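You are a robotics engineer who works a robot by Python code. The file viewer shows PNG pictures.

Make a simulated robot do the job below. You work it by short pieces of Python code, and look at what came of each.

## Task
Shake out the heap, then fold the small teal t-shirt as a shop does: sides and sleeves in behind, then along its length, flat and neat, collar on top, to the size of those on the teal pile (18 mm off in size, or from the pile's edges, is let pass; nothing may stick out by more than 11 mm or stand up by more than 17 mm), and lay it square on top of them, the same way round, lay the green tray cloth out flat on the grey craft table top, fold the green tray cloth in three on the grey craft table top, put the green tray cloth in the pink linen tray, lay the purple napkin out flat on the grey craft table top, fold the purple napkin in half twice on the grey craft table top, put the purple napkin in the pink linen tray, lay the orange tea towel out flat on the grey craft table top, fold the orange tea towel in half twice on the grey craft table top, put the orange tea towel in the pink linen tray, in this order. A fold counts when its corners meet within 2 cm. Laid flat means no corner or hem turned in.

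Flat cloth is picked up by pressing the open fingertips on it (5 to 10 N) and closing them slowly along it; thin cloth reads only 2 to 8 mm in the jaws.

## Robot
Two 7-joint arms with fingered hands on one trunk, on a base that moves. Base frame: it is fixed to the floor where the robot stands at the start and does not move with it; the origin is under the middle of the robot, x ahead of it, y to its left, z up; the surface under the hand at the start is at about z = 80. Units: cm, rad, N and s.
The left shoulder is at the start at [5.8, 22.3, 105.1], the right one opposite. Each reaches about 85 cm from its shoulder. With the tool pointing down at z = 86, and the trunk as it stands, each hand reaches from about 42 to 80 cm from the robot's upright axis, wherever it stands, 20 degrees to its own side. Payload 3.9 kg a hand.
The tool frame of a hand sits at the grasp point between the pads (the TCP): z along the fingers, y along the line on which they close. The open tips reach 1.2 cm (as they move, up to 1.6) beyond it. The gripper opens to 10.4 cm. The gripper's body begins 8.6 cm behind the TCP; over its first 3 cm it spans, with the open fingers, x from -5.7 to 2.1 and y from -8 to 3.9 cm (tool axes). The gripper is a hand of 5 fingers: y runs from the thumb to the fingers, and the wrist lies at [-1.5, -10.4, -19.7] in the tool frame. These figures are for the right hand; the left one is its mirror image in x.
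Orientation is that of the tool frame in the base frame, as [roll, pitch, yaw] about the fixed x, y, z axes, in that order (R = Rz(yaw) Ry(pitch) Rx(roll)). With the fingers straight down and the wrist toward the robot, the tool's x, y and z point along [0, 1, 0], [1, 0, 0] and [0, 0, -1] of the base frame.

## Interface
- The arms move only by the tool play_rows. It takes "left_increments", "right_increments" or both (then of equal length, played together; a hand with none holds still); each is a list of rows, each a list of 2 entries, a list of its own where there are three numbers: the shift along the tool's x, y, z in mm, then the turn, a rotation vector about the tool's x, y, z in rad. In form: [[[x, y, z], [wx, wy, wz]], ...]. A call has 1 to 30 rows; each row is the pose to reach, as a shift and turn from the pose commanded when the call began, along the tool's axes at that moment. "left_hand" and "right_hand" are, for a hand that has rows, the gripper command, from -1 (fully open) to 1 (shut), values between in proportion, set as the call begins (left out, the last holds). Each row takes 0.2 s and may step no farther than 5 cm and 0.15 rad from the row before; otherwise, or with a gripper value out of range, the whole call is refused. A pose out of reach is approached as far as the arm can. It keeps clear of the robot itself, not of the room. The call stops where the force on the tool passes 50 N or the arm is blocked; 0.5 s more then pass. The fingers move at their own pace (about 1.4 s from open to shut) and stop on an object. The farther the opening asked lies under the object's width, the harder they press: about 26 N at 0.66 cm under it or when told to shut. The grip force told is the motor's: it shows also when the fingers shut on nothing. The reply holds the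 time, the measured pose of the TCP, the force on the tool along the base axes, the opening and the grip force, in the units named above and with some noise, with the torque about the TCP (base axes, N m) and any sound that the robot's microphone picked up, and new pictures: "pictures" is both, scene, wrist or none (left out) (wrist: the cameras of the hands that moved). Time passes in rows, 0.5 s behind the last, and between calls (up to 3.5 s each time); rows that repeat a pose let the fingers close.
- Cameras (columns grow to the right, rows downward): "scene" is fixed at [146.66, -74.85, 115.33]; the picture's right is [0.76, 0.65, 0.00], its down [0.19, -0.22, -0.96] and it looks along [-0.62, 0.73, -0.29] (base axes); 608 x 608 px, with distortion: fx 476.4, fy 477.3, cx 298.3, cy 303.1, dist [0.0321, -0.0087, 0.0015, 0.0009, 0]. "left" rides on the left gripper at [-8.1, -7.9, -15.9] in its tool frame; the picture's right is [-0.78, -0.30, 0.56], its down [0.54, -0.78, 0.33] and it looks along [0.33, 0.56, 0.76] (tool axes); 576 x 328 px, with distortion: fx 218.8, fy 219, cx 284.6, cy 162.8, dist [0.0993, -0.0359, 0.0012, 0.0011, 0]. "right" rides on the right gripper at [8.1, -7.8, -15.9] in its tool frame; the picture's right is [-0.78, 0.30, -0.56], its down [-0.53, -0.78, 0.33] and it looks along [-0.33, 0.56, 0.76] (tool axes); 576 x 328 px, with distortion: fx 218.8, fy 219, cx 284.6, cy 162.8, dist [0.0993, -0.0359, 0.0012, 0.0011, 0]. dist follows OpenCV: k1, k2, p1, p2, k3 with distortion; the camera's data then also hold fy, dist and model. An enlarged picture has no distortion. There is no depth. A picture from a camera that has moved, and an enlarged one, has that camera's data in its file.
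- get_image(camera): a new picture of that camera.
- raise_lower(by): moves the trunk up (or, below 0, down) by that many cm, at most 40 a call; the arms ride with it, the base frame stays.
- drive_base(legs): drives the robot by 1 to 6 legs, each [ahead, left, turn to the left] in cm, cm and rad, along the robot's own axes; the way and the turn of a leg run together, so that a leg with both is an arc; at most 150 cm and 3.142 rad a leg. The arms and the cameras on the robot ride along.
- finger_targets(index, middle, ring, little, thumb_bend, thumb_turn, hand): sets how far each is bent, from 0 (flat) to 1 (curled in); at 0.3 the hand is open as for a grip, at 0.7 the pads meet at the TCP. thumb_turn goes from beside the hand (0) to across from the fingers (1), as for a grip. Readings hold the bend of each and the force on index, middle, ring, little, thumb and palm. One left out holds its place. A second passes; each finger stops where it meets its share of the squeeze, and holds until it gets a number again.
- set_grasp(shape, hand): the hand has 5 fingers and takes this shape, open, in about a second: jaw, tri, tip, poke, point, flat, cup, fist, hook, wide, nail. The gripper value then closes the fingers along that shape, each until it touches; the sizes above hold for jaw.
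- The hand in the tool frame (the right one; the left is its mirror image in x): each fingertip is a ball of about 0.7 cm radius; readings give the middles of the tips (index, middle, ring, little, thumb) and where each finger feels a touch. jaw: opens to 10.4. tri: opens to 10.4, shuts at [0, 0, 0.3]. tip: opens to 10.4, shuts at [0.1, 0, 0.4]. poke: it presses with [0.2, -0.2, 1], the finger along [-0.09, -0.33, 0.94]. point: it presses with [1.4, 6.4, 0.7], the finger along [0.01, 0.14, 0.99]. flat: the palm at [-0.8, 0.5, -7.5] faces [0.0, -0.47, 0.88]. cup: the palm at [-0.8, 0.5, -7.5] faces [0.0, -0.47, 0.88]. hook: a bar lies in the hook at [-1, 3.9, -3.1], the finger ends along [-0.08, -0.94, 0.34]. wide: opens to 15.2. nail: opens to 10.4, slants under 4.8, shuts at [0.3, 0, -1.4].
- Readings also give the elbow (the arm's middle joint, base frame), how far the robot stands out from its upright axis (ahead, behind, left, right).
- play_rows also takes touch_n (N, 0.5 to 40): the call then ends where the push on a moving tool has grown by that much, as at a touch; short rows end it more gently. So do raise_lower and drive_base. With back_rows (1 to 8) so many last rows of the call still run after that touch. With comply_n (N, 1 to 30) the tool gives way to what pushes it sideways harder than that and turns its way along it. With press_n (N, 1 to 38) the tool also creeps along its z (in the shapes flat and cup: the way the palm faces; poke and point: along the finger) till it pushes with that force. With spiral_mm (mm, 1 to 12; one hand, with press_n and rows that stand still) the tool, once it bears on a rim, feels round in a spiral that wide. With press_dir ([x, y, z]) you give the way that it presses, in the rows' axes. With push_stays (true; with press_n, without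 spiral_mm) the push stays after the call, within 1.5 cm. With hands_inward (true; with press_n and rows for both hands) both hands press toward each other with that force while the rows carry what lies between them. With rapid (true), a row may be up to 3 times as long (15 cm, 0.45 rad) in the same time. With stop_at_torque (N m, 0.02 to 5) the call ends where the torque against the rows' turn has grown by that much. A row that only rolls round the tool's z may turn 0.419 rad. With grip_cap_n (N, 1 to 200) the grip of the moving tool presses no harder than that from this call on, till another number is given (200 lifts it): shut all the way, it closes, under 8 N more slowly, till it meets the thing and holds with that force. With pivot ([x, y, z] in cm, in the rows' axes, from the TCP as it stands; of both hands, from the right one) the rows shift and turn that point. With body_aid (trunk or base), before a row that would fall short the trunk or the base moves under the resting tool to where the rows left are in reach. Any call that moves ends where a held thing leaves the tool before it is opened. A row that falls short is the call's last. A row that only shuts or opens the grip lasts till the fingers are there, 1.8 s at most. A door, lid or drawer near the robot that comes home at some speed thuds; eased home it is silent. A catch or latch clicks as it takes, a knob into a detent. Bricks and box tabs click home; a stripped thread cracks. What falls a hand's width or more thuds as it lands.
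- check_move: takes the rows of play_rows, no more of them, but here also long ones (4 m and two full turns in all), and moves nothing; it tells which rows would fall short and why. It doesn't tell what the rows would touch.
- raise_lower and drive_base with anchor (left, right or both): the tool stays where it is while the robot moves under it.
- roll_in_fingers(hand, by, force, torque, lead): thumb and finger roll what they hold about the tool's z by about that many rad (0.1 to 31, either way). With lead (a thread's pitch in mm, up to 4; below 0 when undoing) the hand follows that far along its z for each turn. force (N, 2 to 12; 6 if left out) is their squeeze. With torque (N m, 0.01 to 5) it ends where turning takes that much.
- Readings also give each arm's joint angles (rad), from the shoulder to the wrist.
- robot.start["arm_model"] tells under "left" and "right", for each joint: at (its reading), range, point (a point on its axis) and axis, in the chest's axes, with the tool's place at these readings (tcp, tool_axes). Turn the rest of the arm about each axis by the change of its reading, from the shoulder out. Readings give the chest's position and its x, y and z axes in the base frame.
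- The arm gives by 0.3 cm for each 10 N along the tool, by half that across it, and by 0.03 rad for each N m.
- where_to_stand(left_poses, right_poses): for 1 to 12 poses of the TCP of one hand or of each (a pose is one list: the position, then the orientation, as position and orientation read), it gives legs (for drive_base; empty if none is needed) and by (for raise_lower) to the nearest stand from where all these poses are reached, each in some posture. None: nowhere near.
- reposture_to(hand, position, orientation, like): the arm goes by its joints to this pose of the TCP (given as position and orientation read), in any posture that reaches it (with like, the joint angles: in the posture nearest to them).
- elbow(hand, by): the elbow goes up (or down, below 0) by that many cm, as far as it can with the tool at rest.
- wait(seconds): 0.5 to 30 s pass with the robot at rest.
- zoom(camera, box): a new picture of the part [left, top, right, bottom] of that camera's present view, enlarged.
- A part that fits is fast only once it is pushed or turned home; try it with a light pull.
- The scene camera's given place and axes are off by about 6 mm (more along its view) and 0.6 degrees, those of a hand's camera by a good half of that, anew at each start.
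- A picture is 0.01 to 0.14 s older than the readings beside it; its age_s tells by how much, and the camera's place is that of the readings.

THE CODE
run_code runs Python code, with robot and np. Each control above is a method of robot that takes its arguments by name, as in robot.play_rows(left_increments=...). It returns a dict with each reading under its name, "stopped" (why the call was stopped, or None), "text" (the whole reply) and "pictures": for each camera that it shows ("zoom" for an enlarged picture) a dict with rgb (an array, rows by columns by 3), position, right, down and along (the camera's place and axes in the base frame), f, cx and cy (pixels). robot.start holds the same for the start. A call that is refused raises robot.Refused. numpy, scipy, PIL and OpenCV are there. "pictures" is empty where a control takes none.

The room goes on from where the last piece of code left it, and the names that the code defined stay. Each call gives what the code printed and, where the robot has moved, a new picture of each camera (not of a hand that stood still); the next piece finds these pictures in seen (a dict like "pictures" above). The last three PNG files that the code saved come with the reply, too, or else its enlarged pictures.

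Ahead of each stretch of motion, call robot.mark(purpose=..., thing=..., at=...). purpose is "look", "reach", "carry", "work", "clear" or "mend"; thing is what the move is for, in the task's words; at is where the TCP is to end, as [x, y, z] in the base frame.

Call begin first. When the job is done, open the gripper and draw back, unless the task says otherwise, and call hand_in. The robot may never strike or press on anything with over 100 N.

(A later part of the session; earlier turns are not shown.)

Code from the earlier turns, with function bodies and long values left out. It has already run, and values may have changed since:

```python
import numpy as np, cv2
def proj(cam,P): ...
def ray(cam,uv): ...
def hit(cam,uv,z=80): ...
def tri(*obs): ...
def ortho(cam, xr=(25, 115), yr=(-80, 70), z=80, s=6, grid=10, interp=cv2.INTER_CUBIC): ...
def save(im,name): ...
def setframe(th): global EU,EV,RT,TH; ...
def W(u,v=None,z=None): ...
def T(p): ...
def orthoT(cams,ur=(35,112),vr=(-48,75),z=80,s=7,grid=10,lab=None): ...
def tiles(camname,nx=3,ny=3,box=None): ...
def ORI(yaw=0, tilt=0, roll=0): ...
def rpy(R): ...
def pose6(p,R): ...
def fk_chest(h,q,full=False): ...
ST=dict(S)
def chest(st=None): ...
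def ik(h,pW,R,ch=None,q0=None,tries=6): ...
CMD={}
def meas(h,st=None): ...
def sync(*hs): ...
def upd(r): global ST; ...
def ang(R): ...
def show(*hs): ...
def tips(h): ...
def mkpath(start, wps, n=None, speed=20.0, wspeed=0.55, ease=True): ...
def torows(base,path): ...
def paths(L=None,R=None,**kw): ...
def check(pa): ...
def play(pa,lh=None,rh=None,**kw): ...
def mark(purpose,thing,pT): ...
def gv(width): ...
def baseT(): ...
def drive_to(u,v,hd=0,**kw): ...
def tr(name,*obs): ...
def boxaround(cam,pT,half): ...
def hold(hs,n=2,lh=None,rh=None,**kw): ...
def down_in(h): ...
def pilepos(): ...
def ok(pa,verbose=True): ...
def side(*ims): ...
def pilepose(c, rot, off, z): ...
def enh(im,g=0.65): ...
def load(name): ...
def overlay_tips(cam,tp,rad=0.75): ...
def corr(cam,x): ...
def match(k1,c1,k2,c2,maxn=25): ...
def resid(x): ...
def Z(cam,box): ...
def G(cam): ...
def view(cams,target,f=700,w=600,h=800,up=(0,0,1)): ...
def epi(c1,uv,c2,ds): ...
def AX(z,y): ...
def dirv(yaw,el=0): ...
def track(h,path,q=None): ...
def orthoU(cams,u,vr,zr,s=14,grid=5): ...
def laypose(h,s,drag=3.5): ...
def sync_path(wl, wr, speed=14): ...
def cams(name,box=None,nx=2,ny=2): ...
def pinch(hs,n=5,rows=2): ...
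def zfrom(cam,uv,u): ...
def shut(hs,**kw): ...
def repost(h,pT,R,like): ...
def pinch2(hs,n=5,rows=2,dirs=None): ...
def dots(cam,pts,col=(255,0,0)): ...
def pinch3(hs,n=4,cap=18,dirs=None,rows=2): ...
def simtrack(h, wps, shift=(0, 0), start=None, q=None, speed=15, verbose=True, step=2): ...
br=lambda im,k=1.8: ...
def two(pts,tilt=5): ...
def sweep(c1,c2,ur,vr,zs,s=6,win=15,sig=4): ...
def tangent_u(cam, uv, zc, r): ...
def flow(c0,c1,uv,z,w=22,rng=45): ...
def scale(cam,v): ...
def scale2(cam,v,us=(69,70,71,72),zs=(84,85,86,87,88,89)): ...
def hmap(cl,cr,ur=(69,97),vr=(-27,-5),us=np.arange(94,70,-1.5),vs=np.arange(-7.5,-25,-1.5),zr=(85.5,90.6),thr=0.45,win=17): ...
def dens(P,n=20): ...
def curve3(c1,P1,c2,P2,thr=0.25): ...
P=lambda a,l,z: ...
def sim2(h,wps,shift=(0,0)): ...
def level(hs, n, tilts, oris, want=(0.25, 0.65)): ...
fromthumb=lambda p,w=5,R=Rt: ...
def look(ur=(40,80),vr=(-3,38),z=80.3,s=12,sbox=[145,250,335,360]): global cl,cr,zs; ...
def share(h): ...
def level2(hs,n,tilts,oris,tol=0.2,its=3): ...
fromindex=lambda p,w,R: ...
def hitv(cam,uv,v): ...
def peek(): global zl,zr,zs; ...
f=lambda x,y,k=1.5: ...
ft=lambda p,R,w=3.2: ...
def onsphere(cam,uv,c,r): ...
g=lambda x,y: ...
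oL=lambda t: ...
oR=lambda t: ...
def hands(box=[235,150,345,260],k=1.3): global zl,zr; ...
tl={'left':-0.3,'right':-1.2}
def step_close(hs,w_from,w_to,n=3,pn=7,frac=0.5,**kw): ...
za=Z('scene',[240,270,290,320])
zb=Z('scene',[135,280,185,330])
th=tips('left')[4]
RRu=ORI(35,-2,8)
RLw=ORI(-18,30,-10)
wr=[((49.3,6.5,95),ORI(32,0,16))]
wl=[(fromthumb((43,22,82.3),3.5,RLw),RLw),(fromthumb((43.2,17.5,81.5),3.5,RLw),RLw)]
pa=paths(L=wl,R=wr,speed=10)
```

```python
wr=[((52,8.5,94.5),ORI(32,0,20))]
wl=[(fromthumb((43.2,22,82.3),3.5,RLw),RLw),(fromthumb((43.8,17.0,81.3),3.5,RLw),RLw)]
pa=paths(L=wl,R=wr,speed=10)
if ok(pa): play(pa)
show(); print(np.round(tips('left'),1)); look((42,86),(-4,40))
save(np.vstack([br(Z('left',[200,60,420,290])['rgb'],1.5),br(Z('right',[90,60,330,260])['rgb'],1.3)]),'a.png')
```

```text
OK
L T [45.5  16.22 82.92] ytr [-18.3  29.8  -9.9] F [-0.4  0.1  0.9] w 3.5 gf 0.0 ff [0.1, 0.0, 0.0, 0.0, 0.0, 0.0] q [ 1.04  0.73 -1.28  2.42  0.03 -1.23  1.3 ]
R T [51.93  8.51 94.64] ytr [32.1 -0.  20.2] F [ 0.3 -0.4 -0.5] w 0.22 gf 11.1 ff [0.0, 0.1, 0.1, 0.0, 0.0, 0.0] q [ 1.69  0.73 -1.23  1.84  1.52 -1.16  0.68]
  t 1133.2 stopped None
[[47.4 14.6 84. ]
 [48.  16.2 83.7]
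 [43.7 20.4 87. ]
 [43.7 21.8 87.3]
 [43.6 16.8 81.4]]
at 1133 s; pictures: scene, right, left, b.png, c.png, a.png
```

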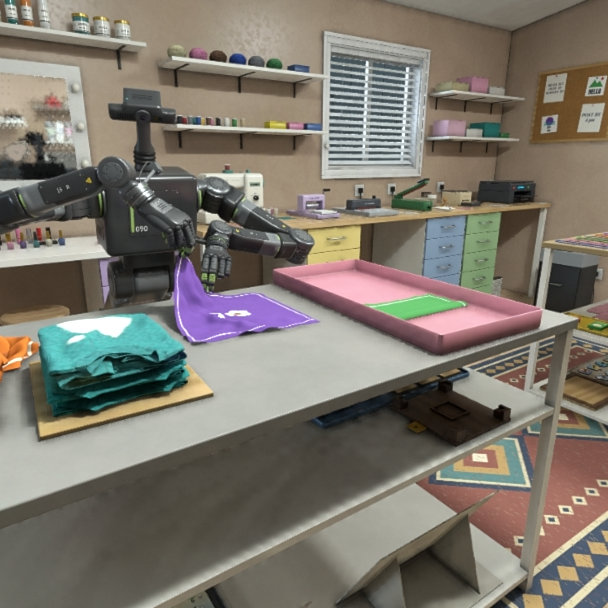

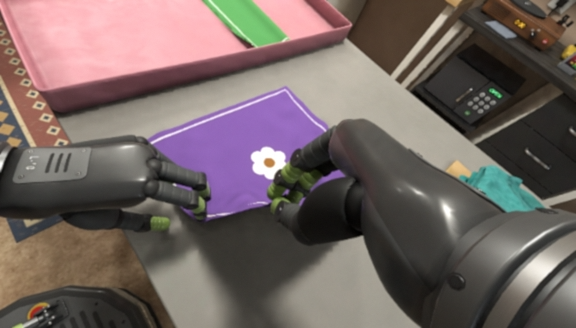

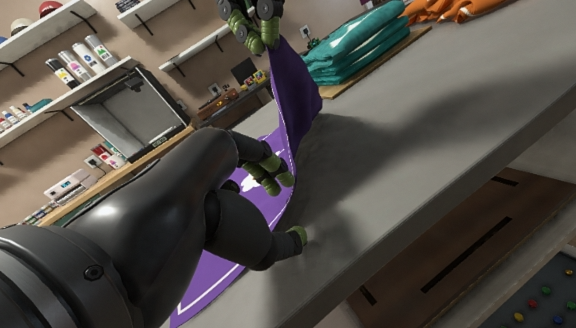

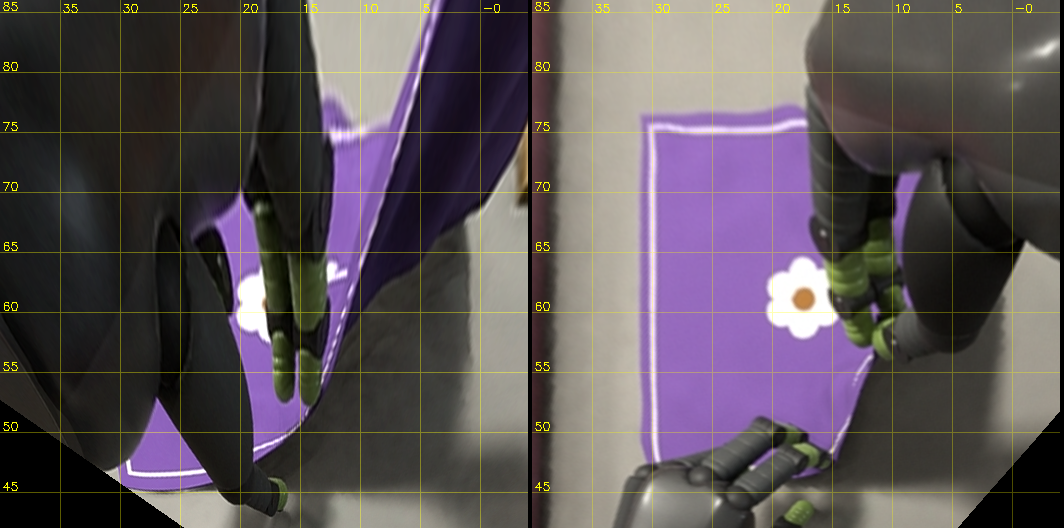

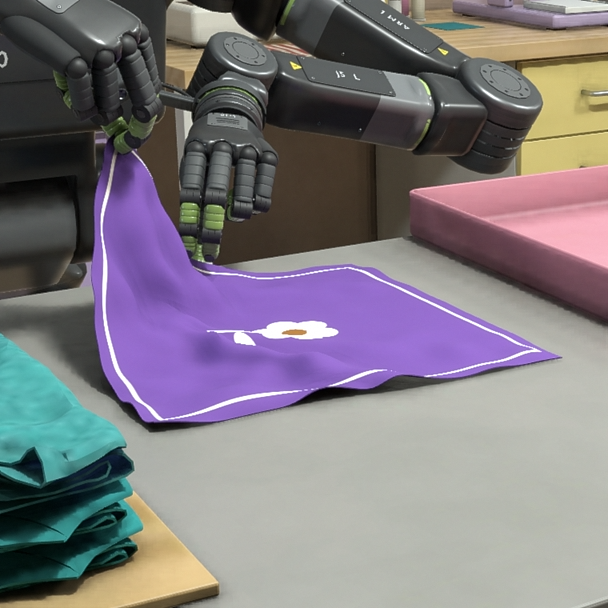

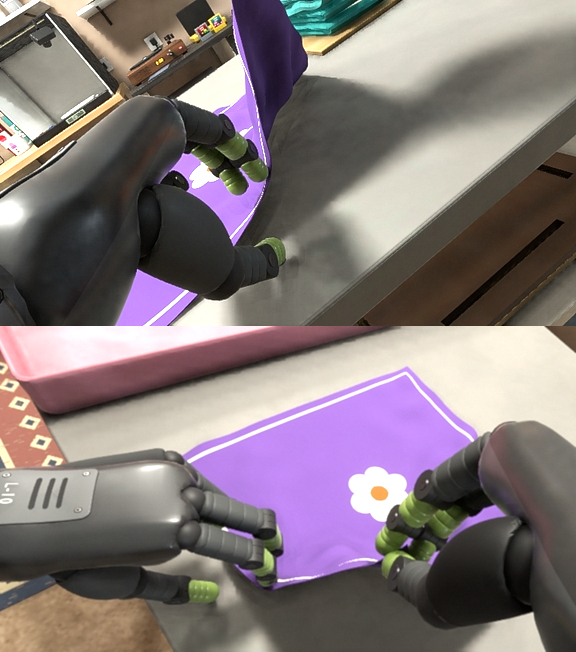

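```python
zl=Z('left',[200,60,420,290]); zr=Z('right',[90,60,330,260])
curve3(zr,np.array([(222,551-326),(238,569-326),(255,581-326),(272,588-326),(300,585-326),(330,578-326)]),zl,np.array([(185,325),(212,290),(240,242),(258,212),(266,188),(270,170),(263,130),(250,85),(238,45)]))
for yw in (-5,5,12):
    R_=ORI(yw,30,-10); wl=[(fromthumb((44.5,15.2,81.1),3.5,R_),R_),(fromthumb((48.3,15.6,81.1),3.5,R_),R_)]
    print(yw,sim2('left',wl)); ok(paths(L=wl,speed=8))
```

```text
[222 225] [[46.0, 19.7, 80.7]]
[238 243] [[46.2, 17.3, 81.7]]
[255 255] [[46.7, 15.4, 82.5]]
[272 262] [[47.3, 13.9, 83.5], [46.5, 11.7, 91.4]]
[300 259] [[48.8, 12.6, 85.4]]
[330 252] [[51.1, 12.1, 84.4]]
-5 (np.float64(0.0), array([ 1.01,  0.52, -1.3 ,  2.25, -0.14, -1.56,  1.33]), array([ 1.05,  0.66, -1.26,  2.4 , -0.03, -1.32,  1.37]), array([ 1.05,  0.54, -1.26,  2.25, -0.07, -1.45,  1.36]), array([30., 51., 86.]))
OK
5 (np.float64(0.0), array([ 0.99,  0.41, -1.31,  2.23, -0.23, -1.75,  1.33]), array([ 1.02,  0.66, -1.26,  2.4 , -0.03, -1.34,  1.4 ]), array([ 1.02,  0.43, -1.26,  2.23, -0.17, -1.66,  1.4 ]), array([30., 48., 85.]))
OK
12 (np.float64(0.0), array([ 0.99,  0.32, -1.32,  2.19, -0.31, -1.92,  1.33]), array([ 1.03,  0.68, -1.27,  2.41, -0.02, -1.32,  1.42]), array([ 1.01,  0.35, -1.27,  2.19, -0.24, -1.8 ,  1.42]), array([31., 46., 84.]))
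OK
at 1133 s; pictures: scene, 2251_zoom.png, 2252_zoom.png
```

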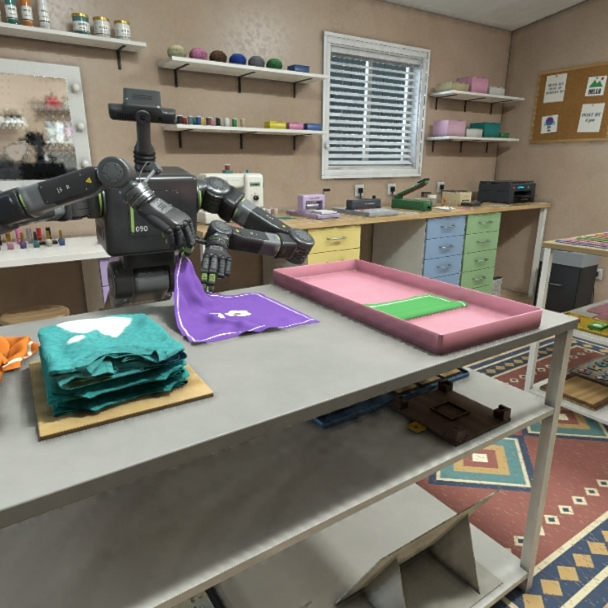

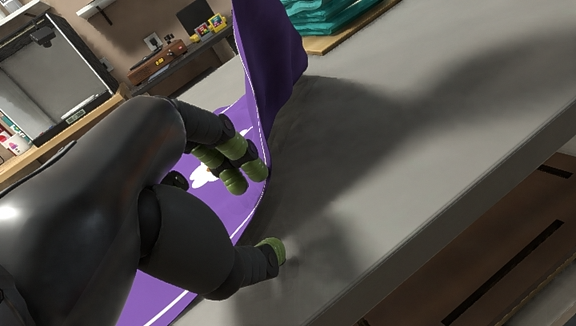

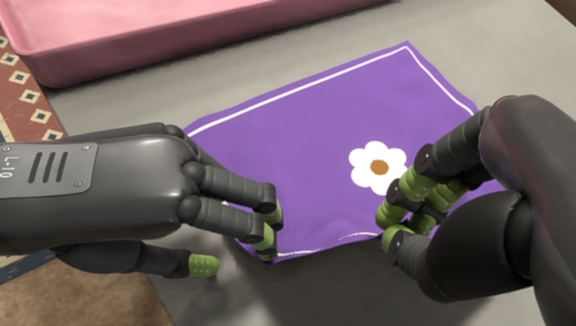

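```python
Ra=ORI(0,30,-10); Rb=ORI(-15,31,-6); Rc_=ORI(-32,31,0)
wl=[(fromthumb((45,15.1,81.15),3.5,Ra),Ra),(fromthumb((48.6,15.6,81.15),3.5,Ra),Ra),(fromthumb((48.8,19,81.2),3.5,Rb),Rb),(fromthumb((48.2,26.3,81.2),3.5,Rc_),Rc_)]
print(sim2('left',wl))
mark('reach','purple napkin',wl[-1][0])
pa=paths(L=wl,speed=7)
if ok(pa): play(pa)
show('left'); print(np.round(tips('left'),1)); look((42,86),(-4,40)); hands([215,130,365,290],1.4)
```

```text
(np.float64(0.0), array([ 1.01,  0.46, -1.3 ,  2.24, -0.18, -1.66,  1.09]), array([ 1.13,  1.07, -1.25,  2.4 ,  0.23, -0.72,  1.38]), array([ 1.13,  1.07, -1.28,  2.3 ,  0.23, -0.72,  1.09]), array([21., 64., 95.]))
OK
L T [49.81 25.29 82.81] ytr [-31.9  31.1   0.1] F [ 0.7  0.  -0.3] w 3.5 gf 0.1 ff [0.1, 0.1, 0.0, 0.0, 0.0, 0.1] q [ 1.13  1.08 -1.27  2.31  0.22 -0.73  1.1 ]
  t 1136.6 stopped None
[[51.3 23.3 83.8]
 [52.2 24.8 83.8]
 [48.2 29.1 87.3]
 [48.4 30.5 87.7]
 [48.1 26.4 81.2]]
at 1137 s; pictures: scene, left, b.png, c.png, a.png
```

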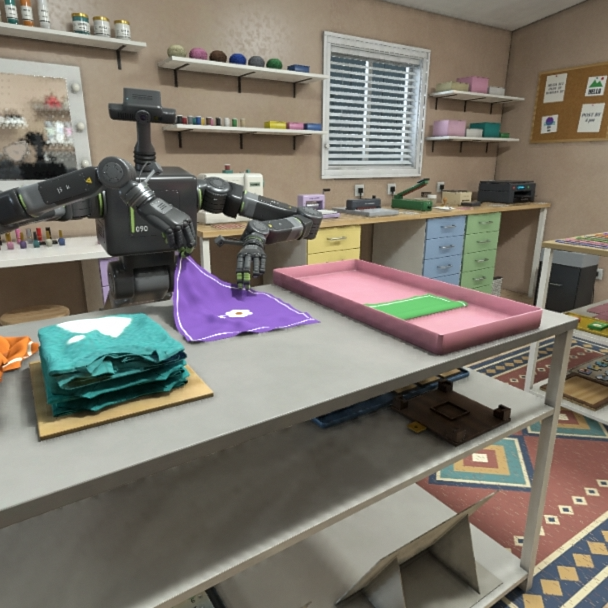

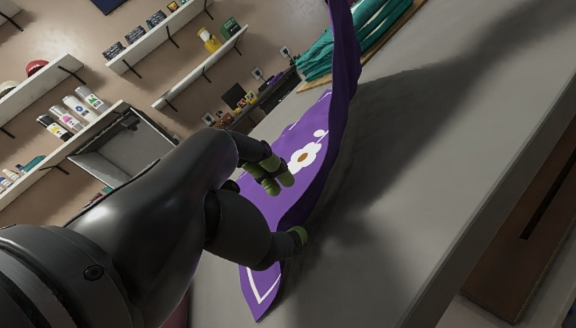

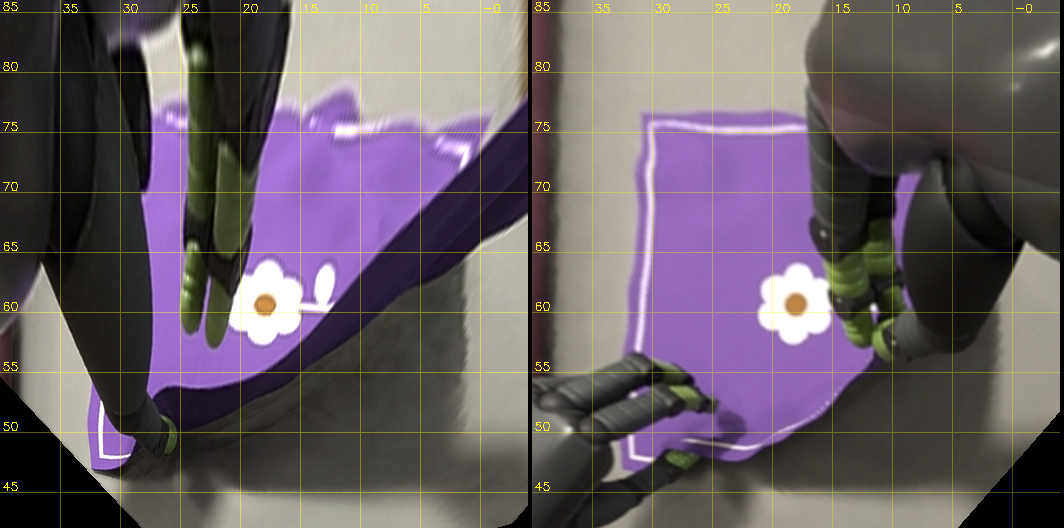

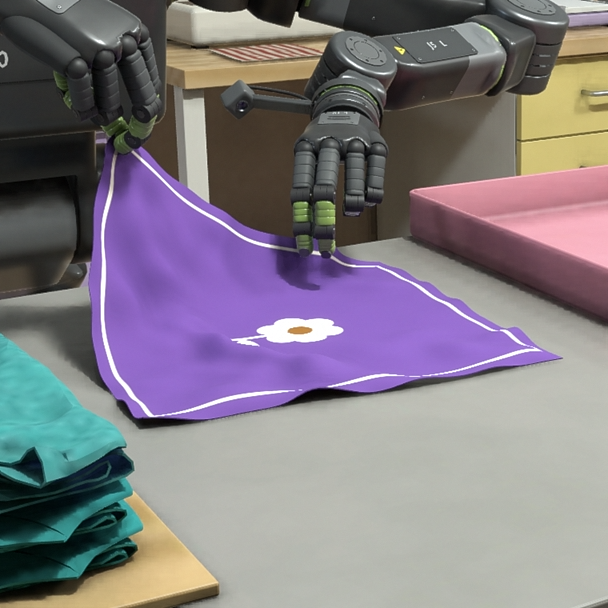

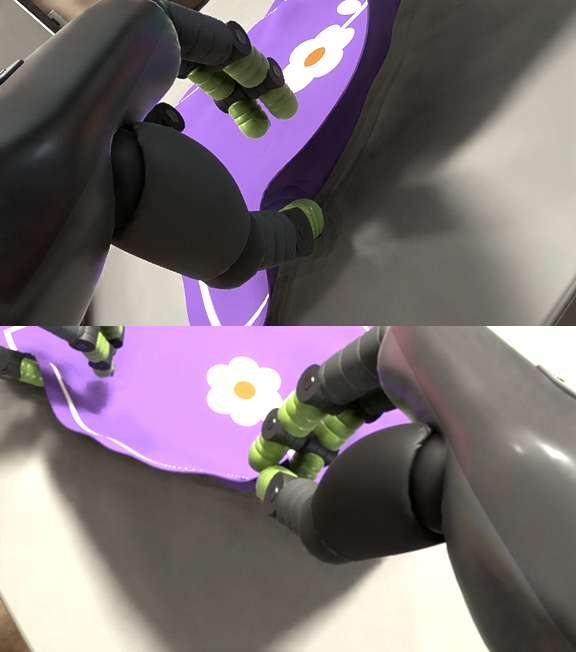

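```python
Rc_=ORI(-33,37,0)
wl=[(fromthumb((49.2,29.7,81.25),3.5,Rc_),Rc_)]
pa=paths(L=wl,speed=5)
if ok(pa): play(pa)
show('left'); print(np.round(tips('left'),1)); look((42,86),(-4,40))
save(np.vstack([br(Z('left',[215,150,365,310])['rgb'],1.5),br(Z('right',[90,100,230,230])['rgb'],1.3)]),'a.png')
```

```text
OK
L T [50.57 28.47 83.1 ] ytr [-32.9  36.6   0.1] F [-0.1 -0.2  0.5] w 3.5 gf 0.0 ff [0.0, 0.0, 0.0, 0.1, 0.0, 0.1] q [ 1.01  1.19 -1.19  2.27  0.07 -0.51  1.18]
  t 1139.1 stopped None
[[52.  26.5 84.3]
 [52.9 28.  84.3]
 [48.7 32.6 87.2]
 [48.8 34.  87.6]
 [49.  29.5 81.3]]
at 1139 s; pictures: scene, left, b.png, c.png, a.png
```

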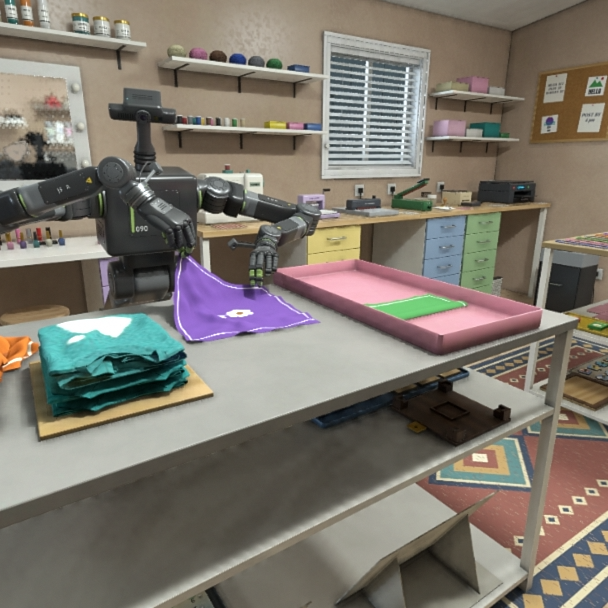

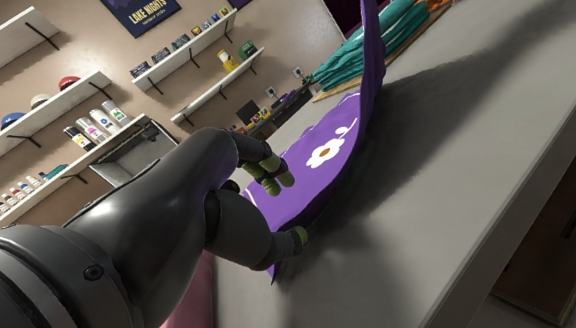

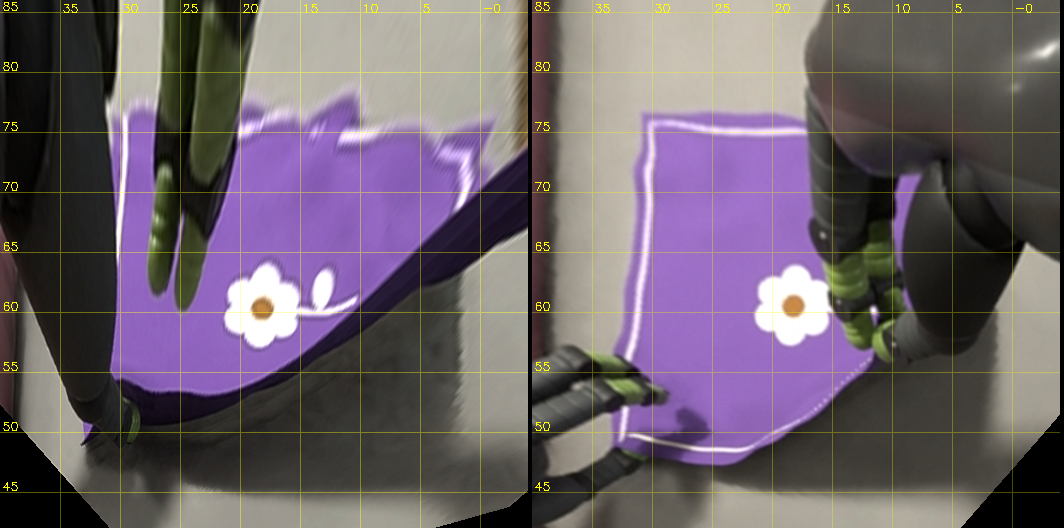

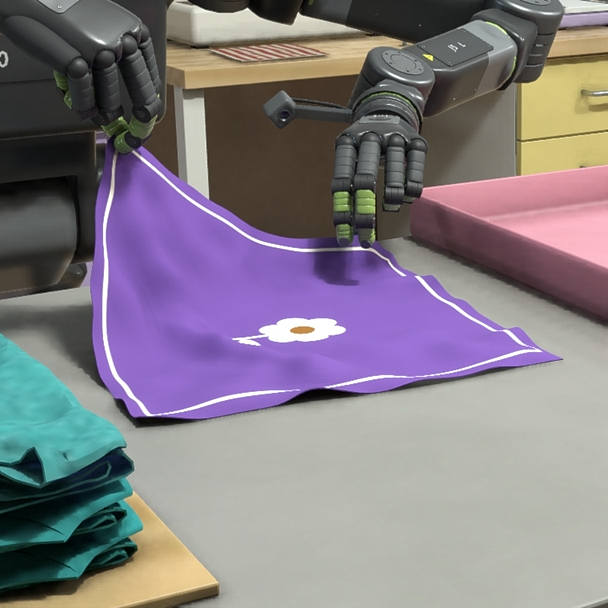

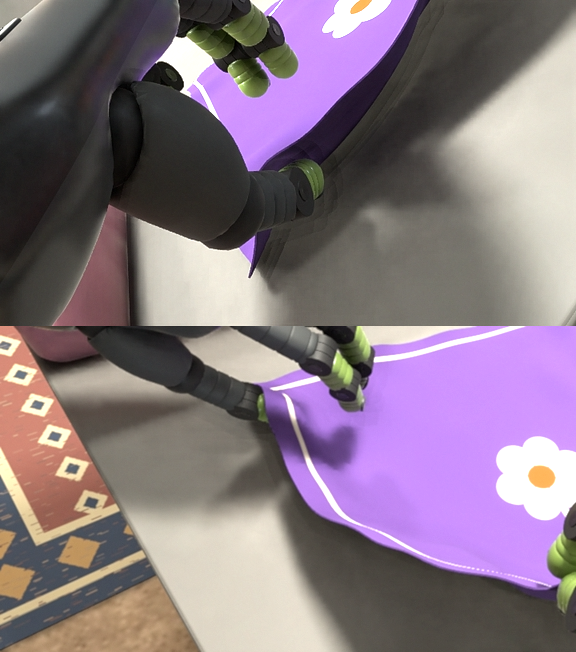

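```python
p=T(CMD['left'][0]); y=T(CMD['left'][1][:,1])
play({'left':[(W(p-0.35*y+[0.2,0.2,0]),CMD['left'][1]),(W(p-0.7*y+[0.3,0.3,0]),CMD['left'][1])]},lh=1,grip_cap_n=10)
for i in range(2):
    if ST['left_gripper_force']>7: break
    hold(['left'],1)
show('left'); print(np.array(ST['left_fingertips']))
mark('work','purple napkin',(60,29.3,93.5))
RLm=ORI(-20,8,-12); RRm=ORI(20,4,14)
wl=[((52,29,87),ORI(-28,26,-4)),((60,29.0,93.5),RLm)]
wr=[((54,6,93.5),ORI(28,1,18)),((60,3.4,93.5),RRm)]
pa=sync_path(wl,wr,speed=10)
if ok(pa): play(pa)
show(); look((42,86),(-4,40))
```

```text
L T [50.48 29.27 82.64] ytr [-32.9  36.6   0.1] F [ 0.3 -0.3  0.3] w 0.01 gf 10.4 ff [0.0, 0.0, 0.1, 0.0, 0.0, 0.0] q [ 0.98  1.21 -1.18  2.27  0.05 -0.48  1.2 ]
  t 1141.6 stopped None
[[-0.8   0.28  0.4 ]
 [ 0.99  0.13  0.47]
 [ 2.46 -0.67 -6.01]
 [ 3.59 -0.76 -6.6 ]
 [-0.08 -0.72  0.44]]
OK
L T [59.97 28.77 93.53] ytr [-19.8   7.9 -12.2] F [-0.3  0.  -1.1] w 0.01 gf 10.4 ff [0.2, 0.0, 0.0, 0.0, 0.0, 0.0] q [ 1.68  0.87 -1.29  1.77  1.32 -1.04  0.64]
R T [60.03  3.43 93.72] ytr [20.1  4.  14.2] F [-0.1  1.4  0.5] w 0.24 gf 11.4 ff [0.1, 0.0, 0.0, 0.0, 0.0, 0.0] q [ 1.69  0.74 -1.28  1.7   1.33 -1.12  0.71]
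  t 1144.7 stopped None
at 1145 s; pictures: scene, right, left, b.png, c.png, a.png
```

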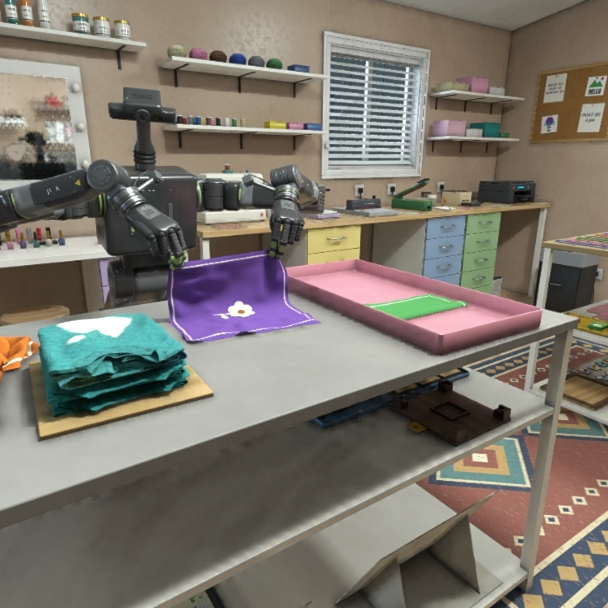

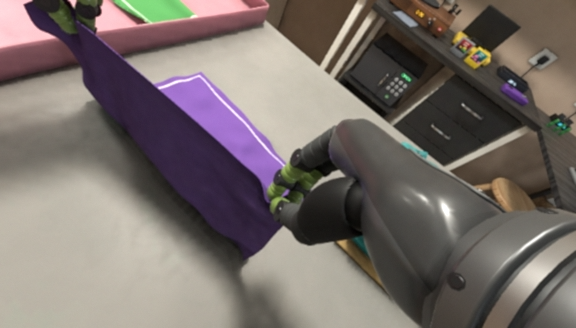

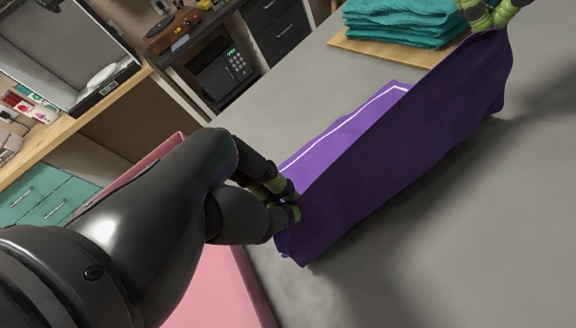

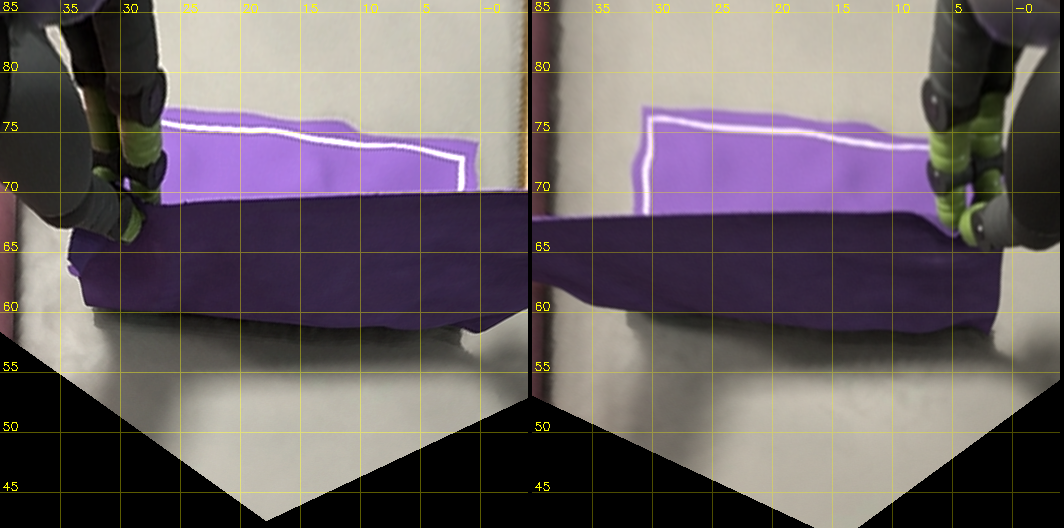

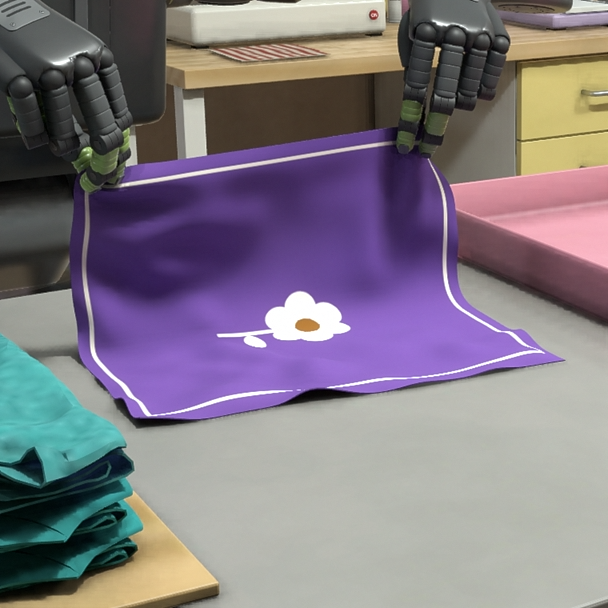

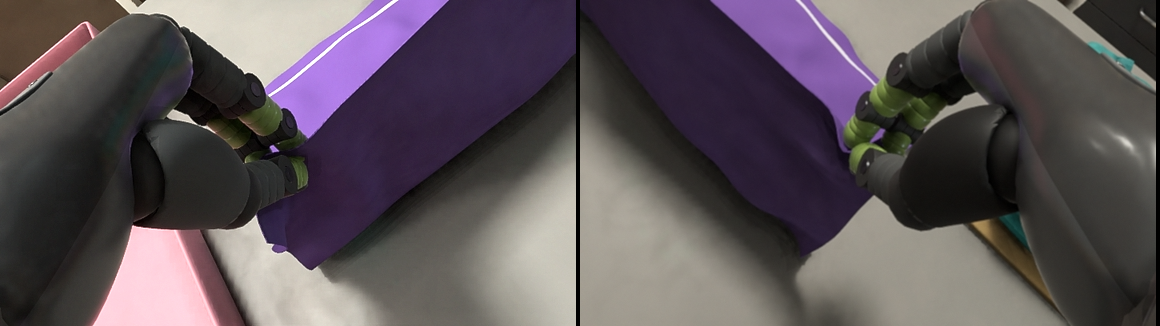

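```python
RLm2=ORI(-20,12,-12); RRm2=ORI(20,8,14)
wl=[((53,29.2,95.8),RLm2),((46.8,29.2,96),RLm2)]
wr=[((53,3.4,95.8),RRm2),((47.2,3.4,96),RRm2)]
mark('work','purple napkin',(47.2,3.4,96))
pa=sync_path(wl,wr,speed=9)
if ok(pa): play(pa)
show(); look((42,86),(-4,40))
```

```text
OK
L T [46.76 29.25 95.97] ytr [-19.9  11.9 -11.9] F [ 0.1 -1.5  0.1] w 0.01 gf 9.9 ff [0.0, 0.0, 0.1, 0.1, 0.1, 0.0] q [ 1.72  1.16 -1.23  2.3   1.26 -1.09  0.93]
R T [47.16  3.58 96.09] ytr [19.8  7.9 13.9] F [-0.7  2.3 -1.2] w 0.23 gf 10.7 ff [0.0, 0.0, 0.0, 0.0, 0.0, 0.0] q [ 1.73  0.96 -1.22  2.24  1.25 -1.2   1.05]
  t 1147.1 stopped None
at 1147 s; pictures: scene, right, left, b.png, c.png, a.png
```

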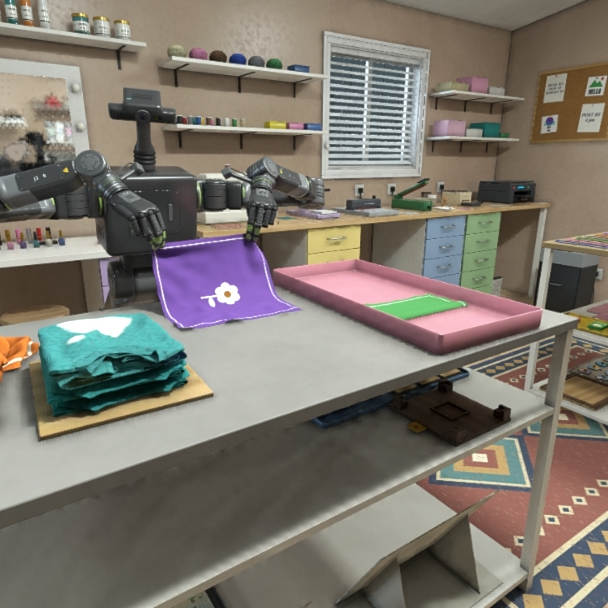

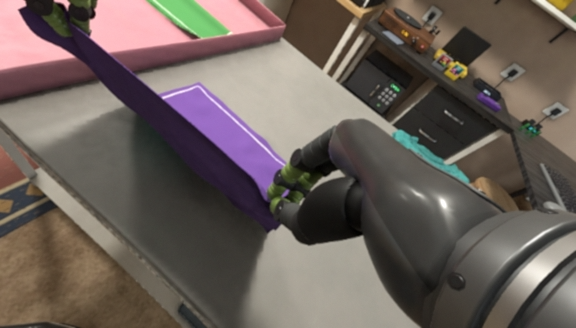

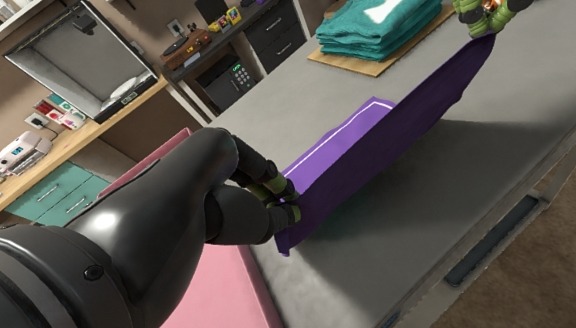

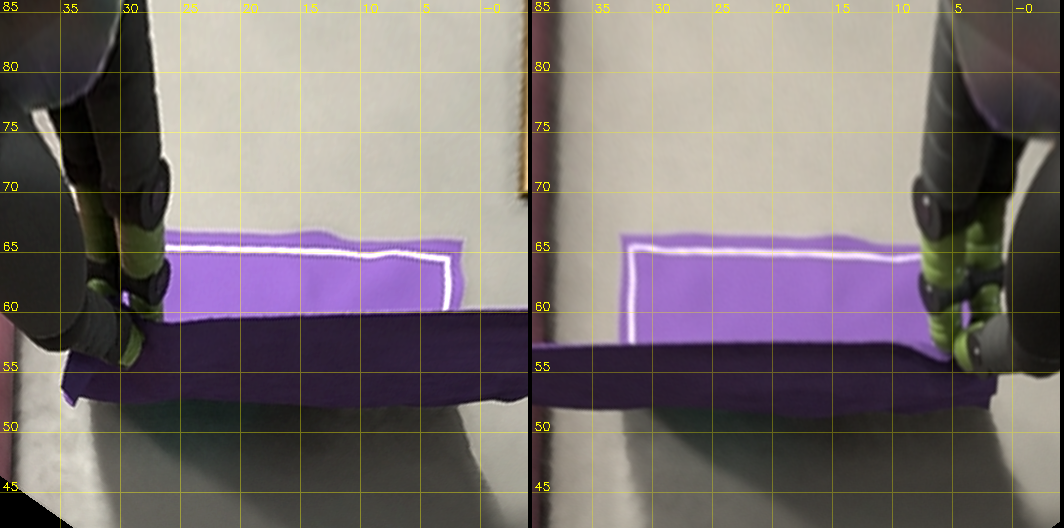

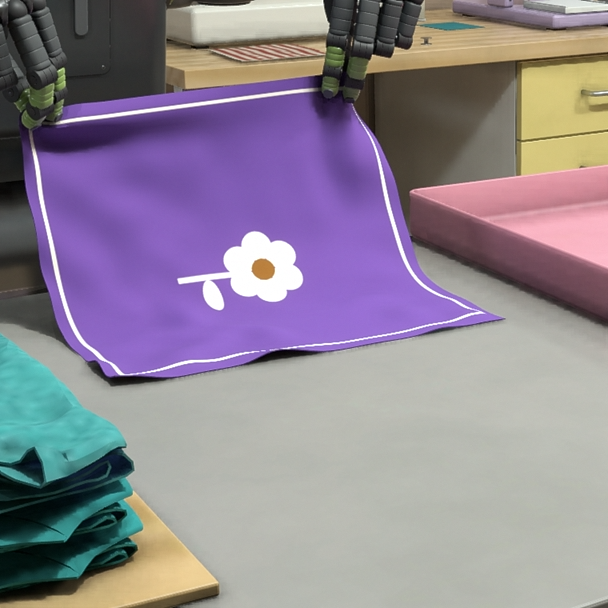

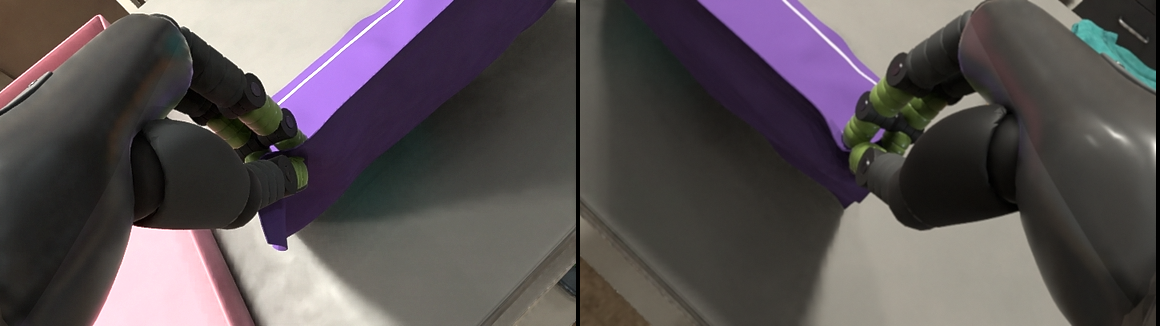

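```python
RLe=ORI(-14,-22,-12); RRe=ORI(14,-22,10)
wl=[((48.8,29.2,93.2),ORI(-20,8,-12)),((53,29.2,93),ORI(-18,0,-12)),((58,29.2,91.2),ORI(-16,-10,-12)),((62,29.2,87.3),ORI(-14,-18,-12)),((63.9,29.2,83.6),RLe)]
wr=[((48.8,3.6,93.2),ORI(20,5,13)),((52.8,3.6,93),ORI(18,-2,12)),((57.7,3.6,91.2),ORI(16,-10,11)),((61.7,3.6,87.3),ORI(14,-18,10)),((63.6,3.6,83.6),RRe)]
mark('work','purple napkin',(63.6,3.6,83.6))
pa=sync_path(wl,wr,speed=9)
if ok(pa): play(pa)
show(); look((42,76),(-4,40),z=80.6,s=14)
```

```text
OK
L T [63.89 28.99 83.74] ytr [-13.9 -22.2 -11.9] F [ 0.3 -1.5  0.2] w 0.01 gf 9.9 ff [0.0, 0.0, 0.0, 0.0, 0.0, 0.0] q [ 1.68  0.52 -1.42  1.13  1.53 -1.35  0.46]
R T [63.69  3.67 83.73] ytr [ 14.  -22.1   9.9] F [0.3 1.3 0.6] w 0.24 gf 10.9 ff [0.0, 0.0, 0.0, 0.0, 0.0, 0.0] q [ 1.68  0.41 -1.41  1.12  1.46 -1.37  0.55]
  t 1150.7 stopped None
at 1151 s; pictures: scene, right, left, b.png, c.png, a.png
```

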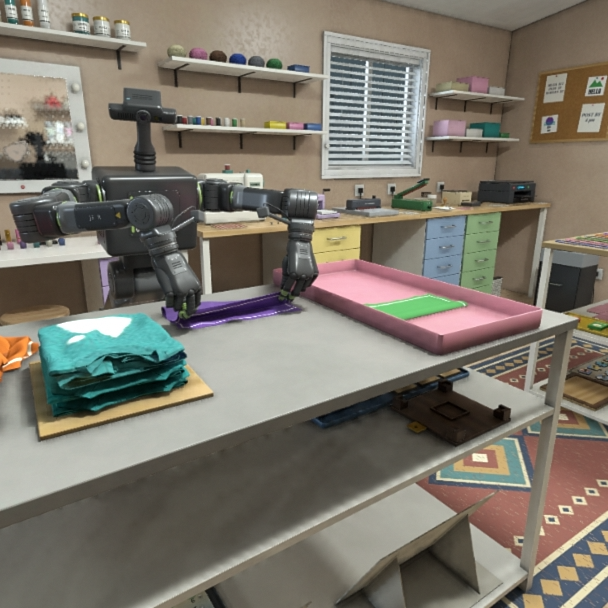

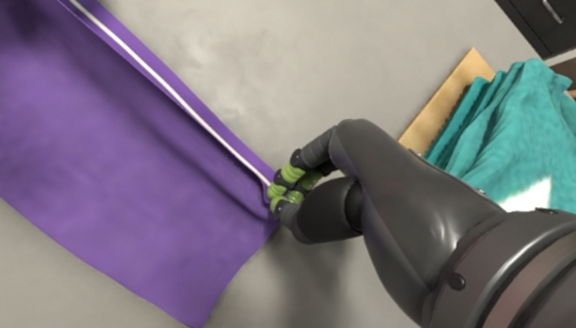

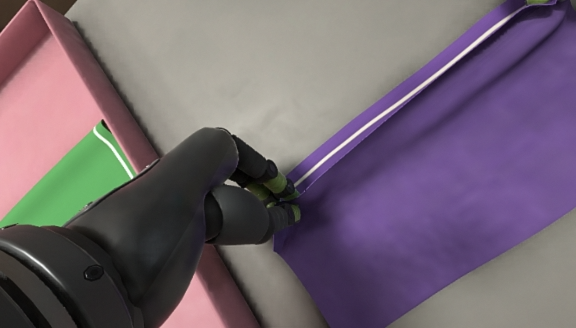

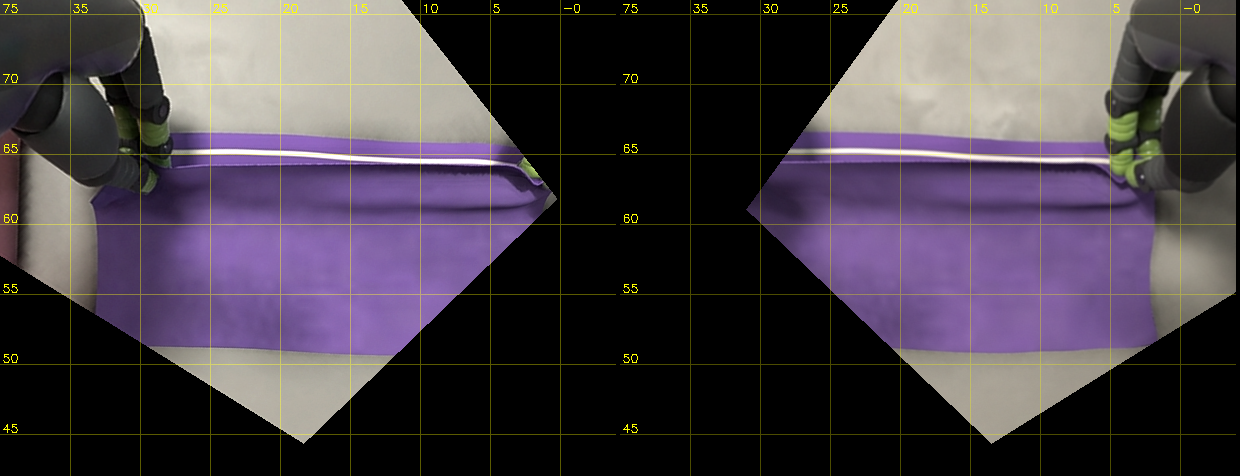

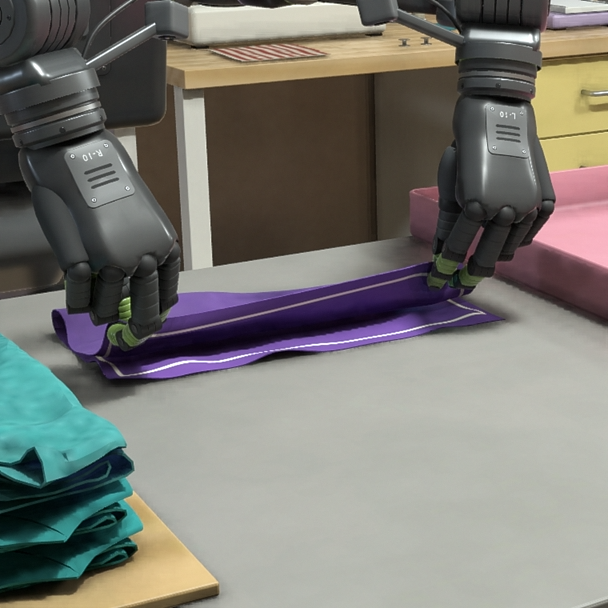

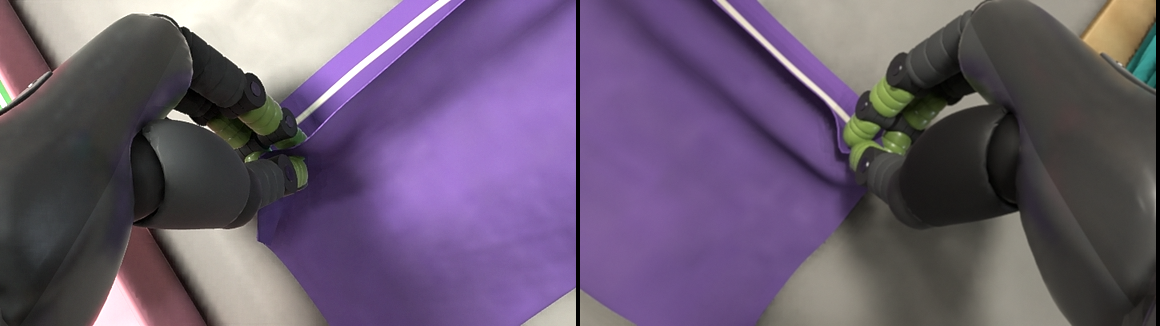

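```python
RLe2=ORI(-14,-18,-10); RRe2=ORI(14,-18,8)
pa=sync_path([((64.3,29.2,81.8),RLe2)],[((63.9,3.5,81.8),RRe2)],speed=4); play(pa,touch_n=6)
show()
mark('clear','purple napkin',(65,3,88))
RLe3=ORI(-14,-6,-10); RRe3=ORI(14,-6,8)
wl=[((65.6,29.0,82.1),ORI(-14,-10,-10)),((66.8,29.0,83.3),RLe3),((66,27,89),ORI(-14,0,-10))]
wr=[((65.2,3.7,82.1),ORI(14,-10,8)),((66.2,3.7,83.3),RRe3),((64.5,3.5,89),ORI(18,0,6))]
pa=sync_path(wl,wr,speed=5)
if ok(pa): play(pa,lh=gv(2.4),rh=gv(2.4))
show(); look((42,76),(-4,40),z=80.4,s=14)
```

```text
L T [64.3  29.03 81.88] ytr [-13.8 -18.2  -9.7] F [-0.2 -0.7  0.4] w 0.01 gf 9.9 ff [0.0, 0.0, 0.0, 0.1, 0.0, 0.1] q [ 1.65  0.54 -1.43  1.2   1.45 -1.26  0.49]
R T [63.99  3.6  81.99] ytr [ 13.9 -18.1   8.1] F [-0.2  1.3  0.3] w 0.24 gf 11.4 ff [0.0, 0.1, 0.0, 0.0, 0.0, 0.1] q [ 1.65  0.44 -1.42  1.2   1.39 -1.29  0.59]
  t 1151.9 stopped None
OK
L T [65.92 27.03 88.87] ytr [-13.8  -0.3  -9.8] F [-0.  -0.3 -0.5] w 2.52 gf 0.1 ff [0.0, 0.1, 0.0, 0.0, 0.0, 0.0] q [ 1.71  0.64 -1.39  1.44  1.3  -1.1   0.65]
R T [64.52  3.43 89.19] ytr [18.2 -0.   6.3] F [0.  0.2 0.1] w 2.54 gf 0.1 ff [0.0, 0.0, 0.0, 0.0, 0.0, 0.0] q [ 1.72  0.6  -1.39  1.5   1.24 -1.14  0.66]
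  t 1154.7 stopped None
at 1155 s; pictures: scene, right, left, b.png, c.png, a.png
```

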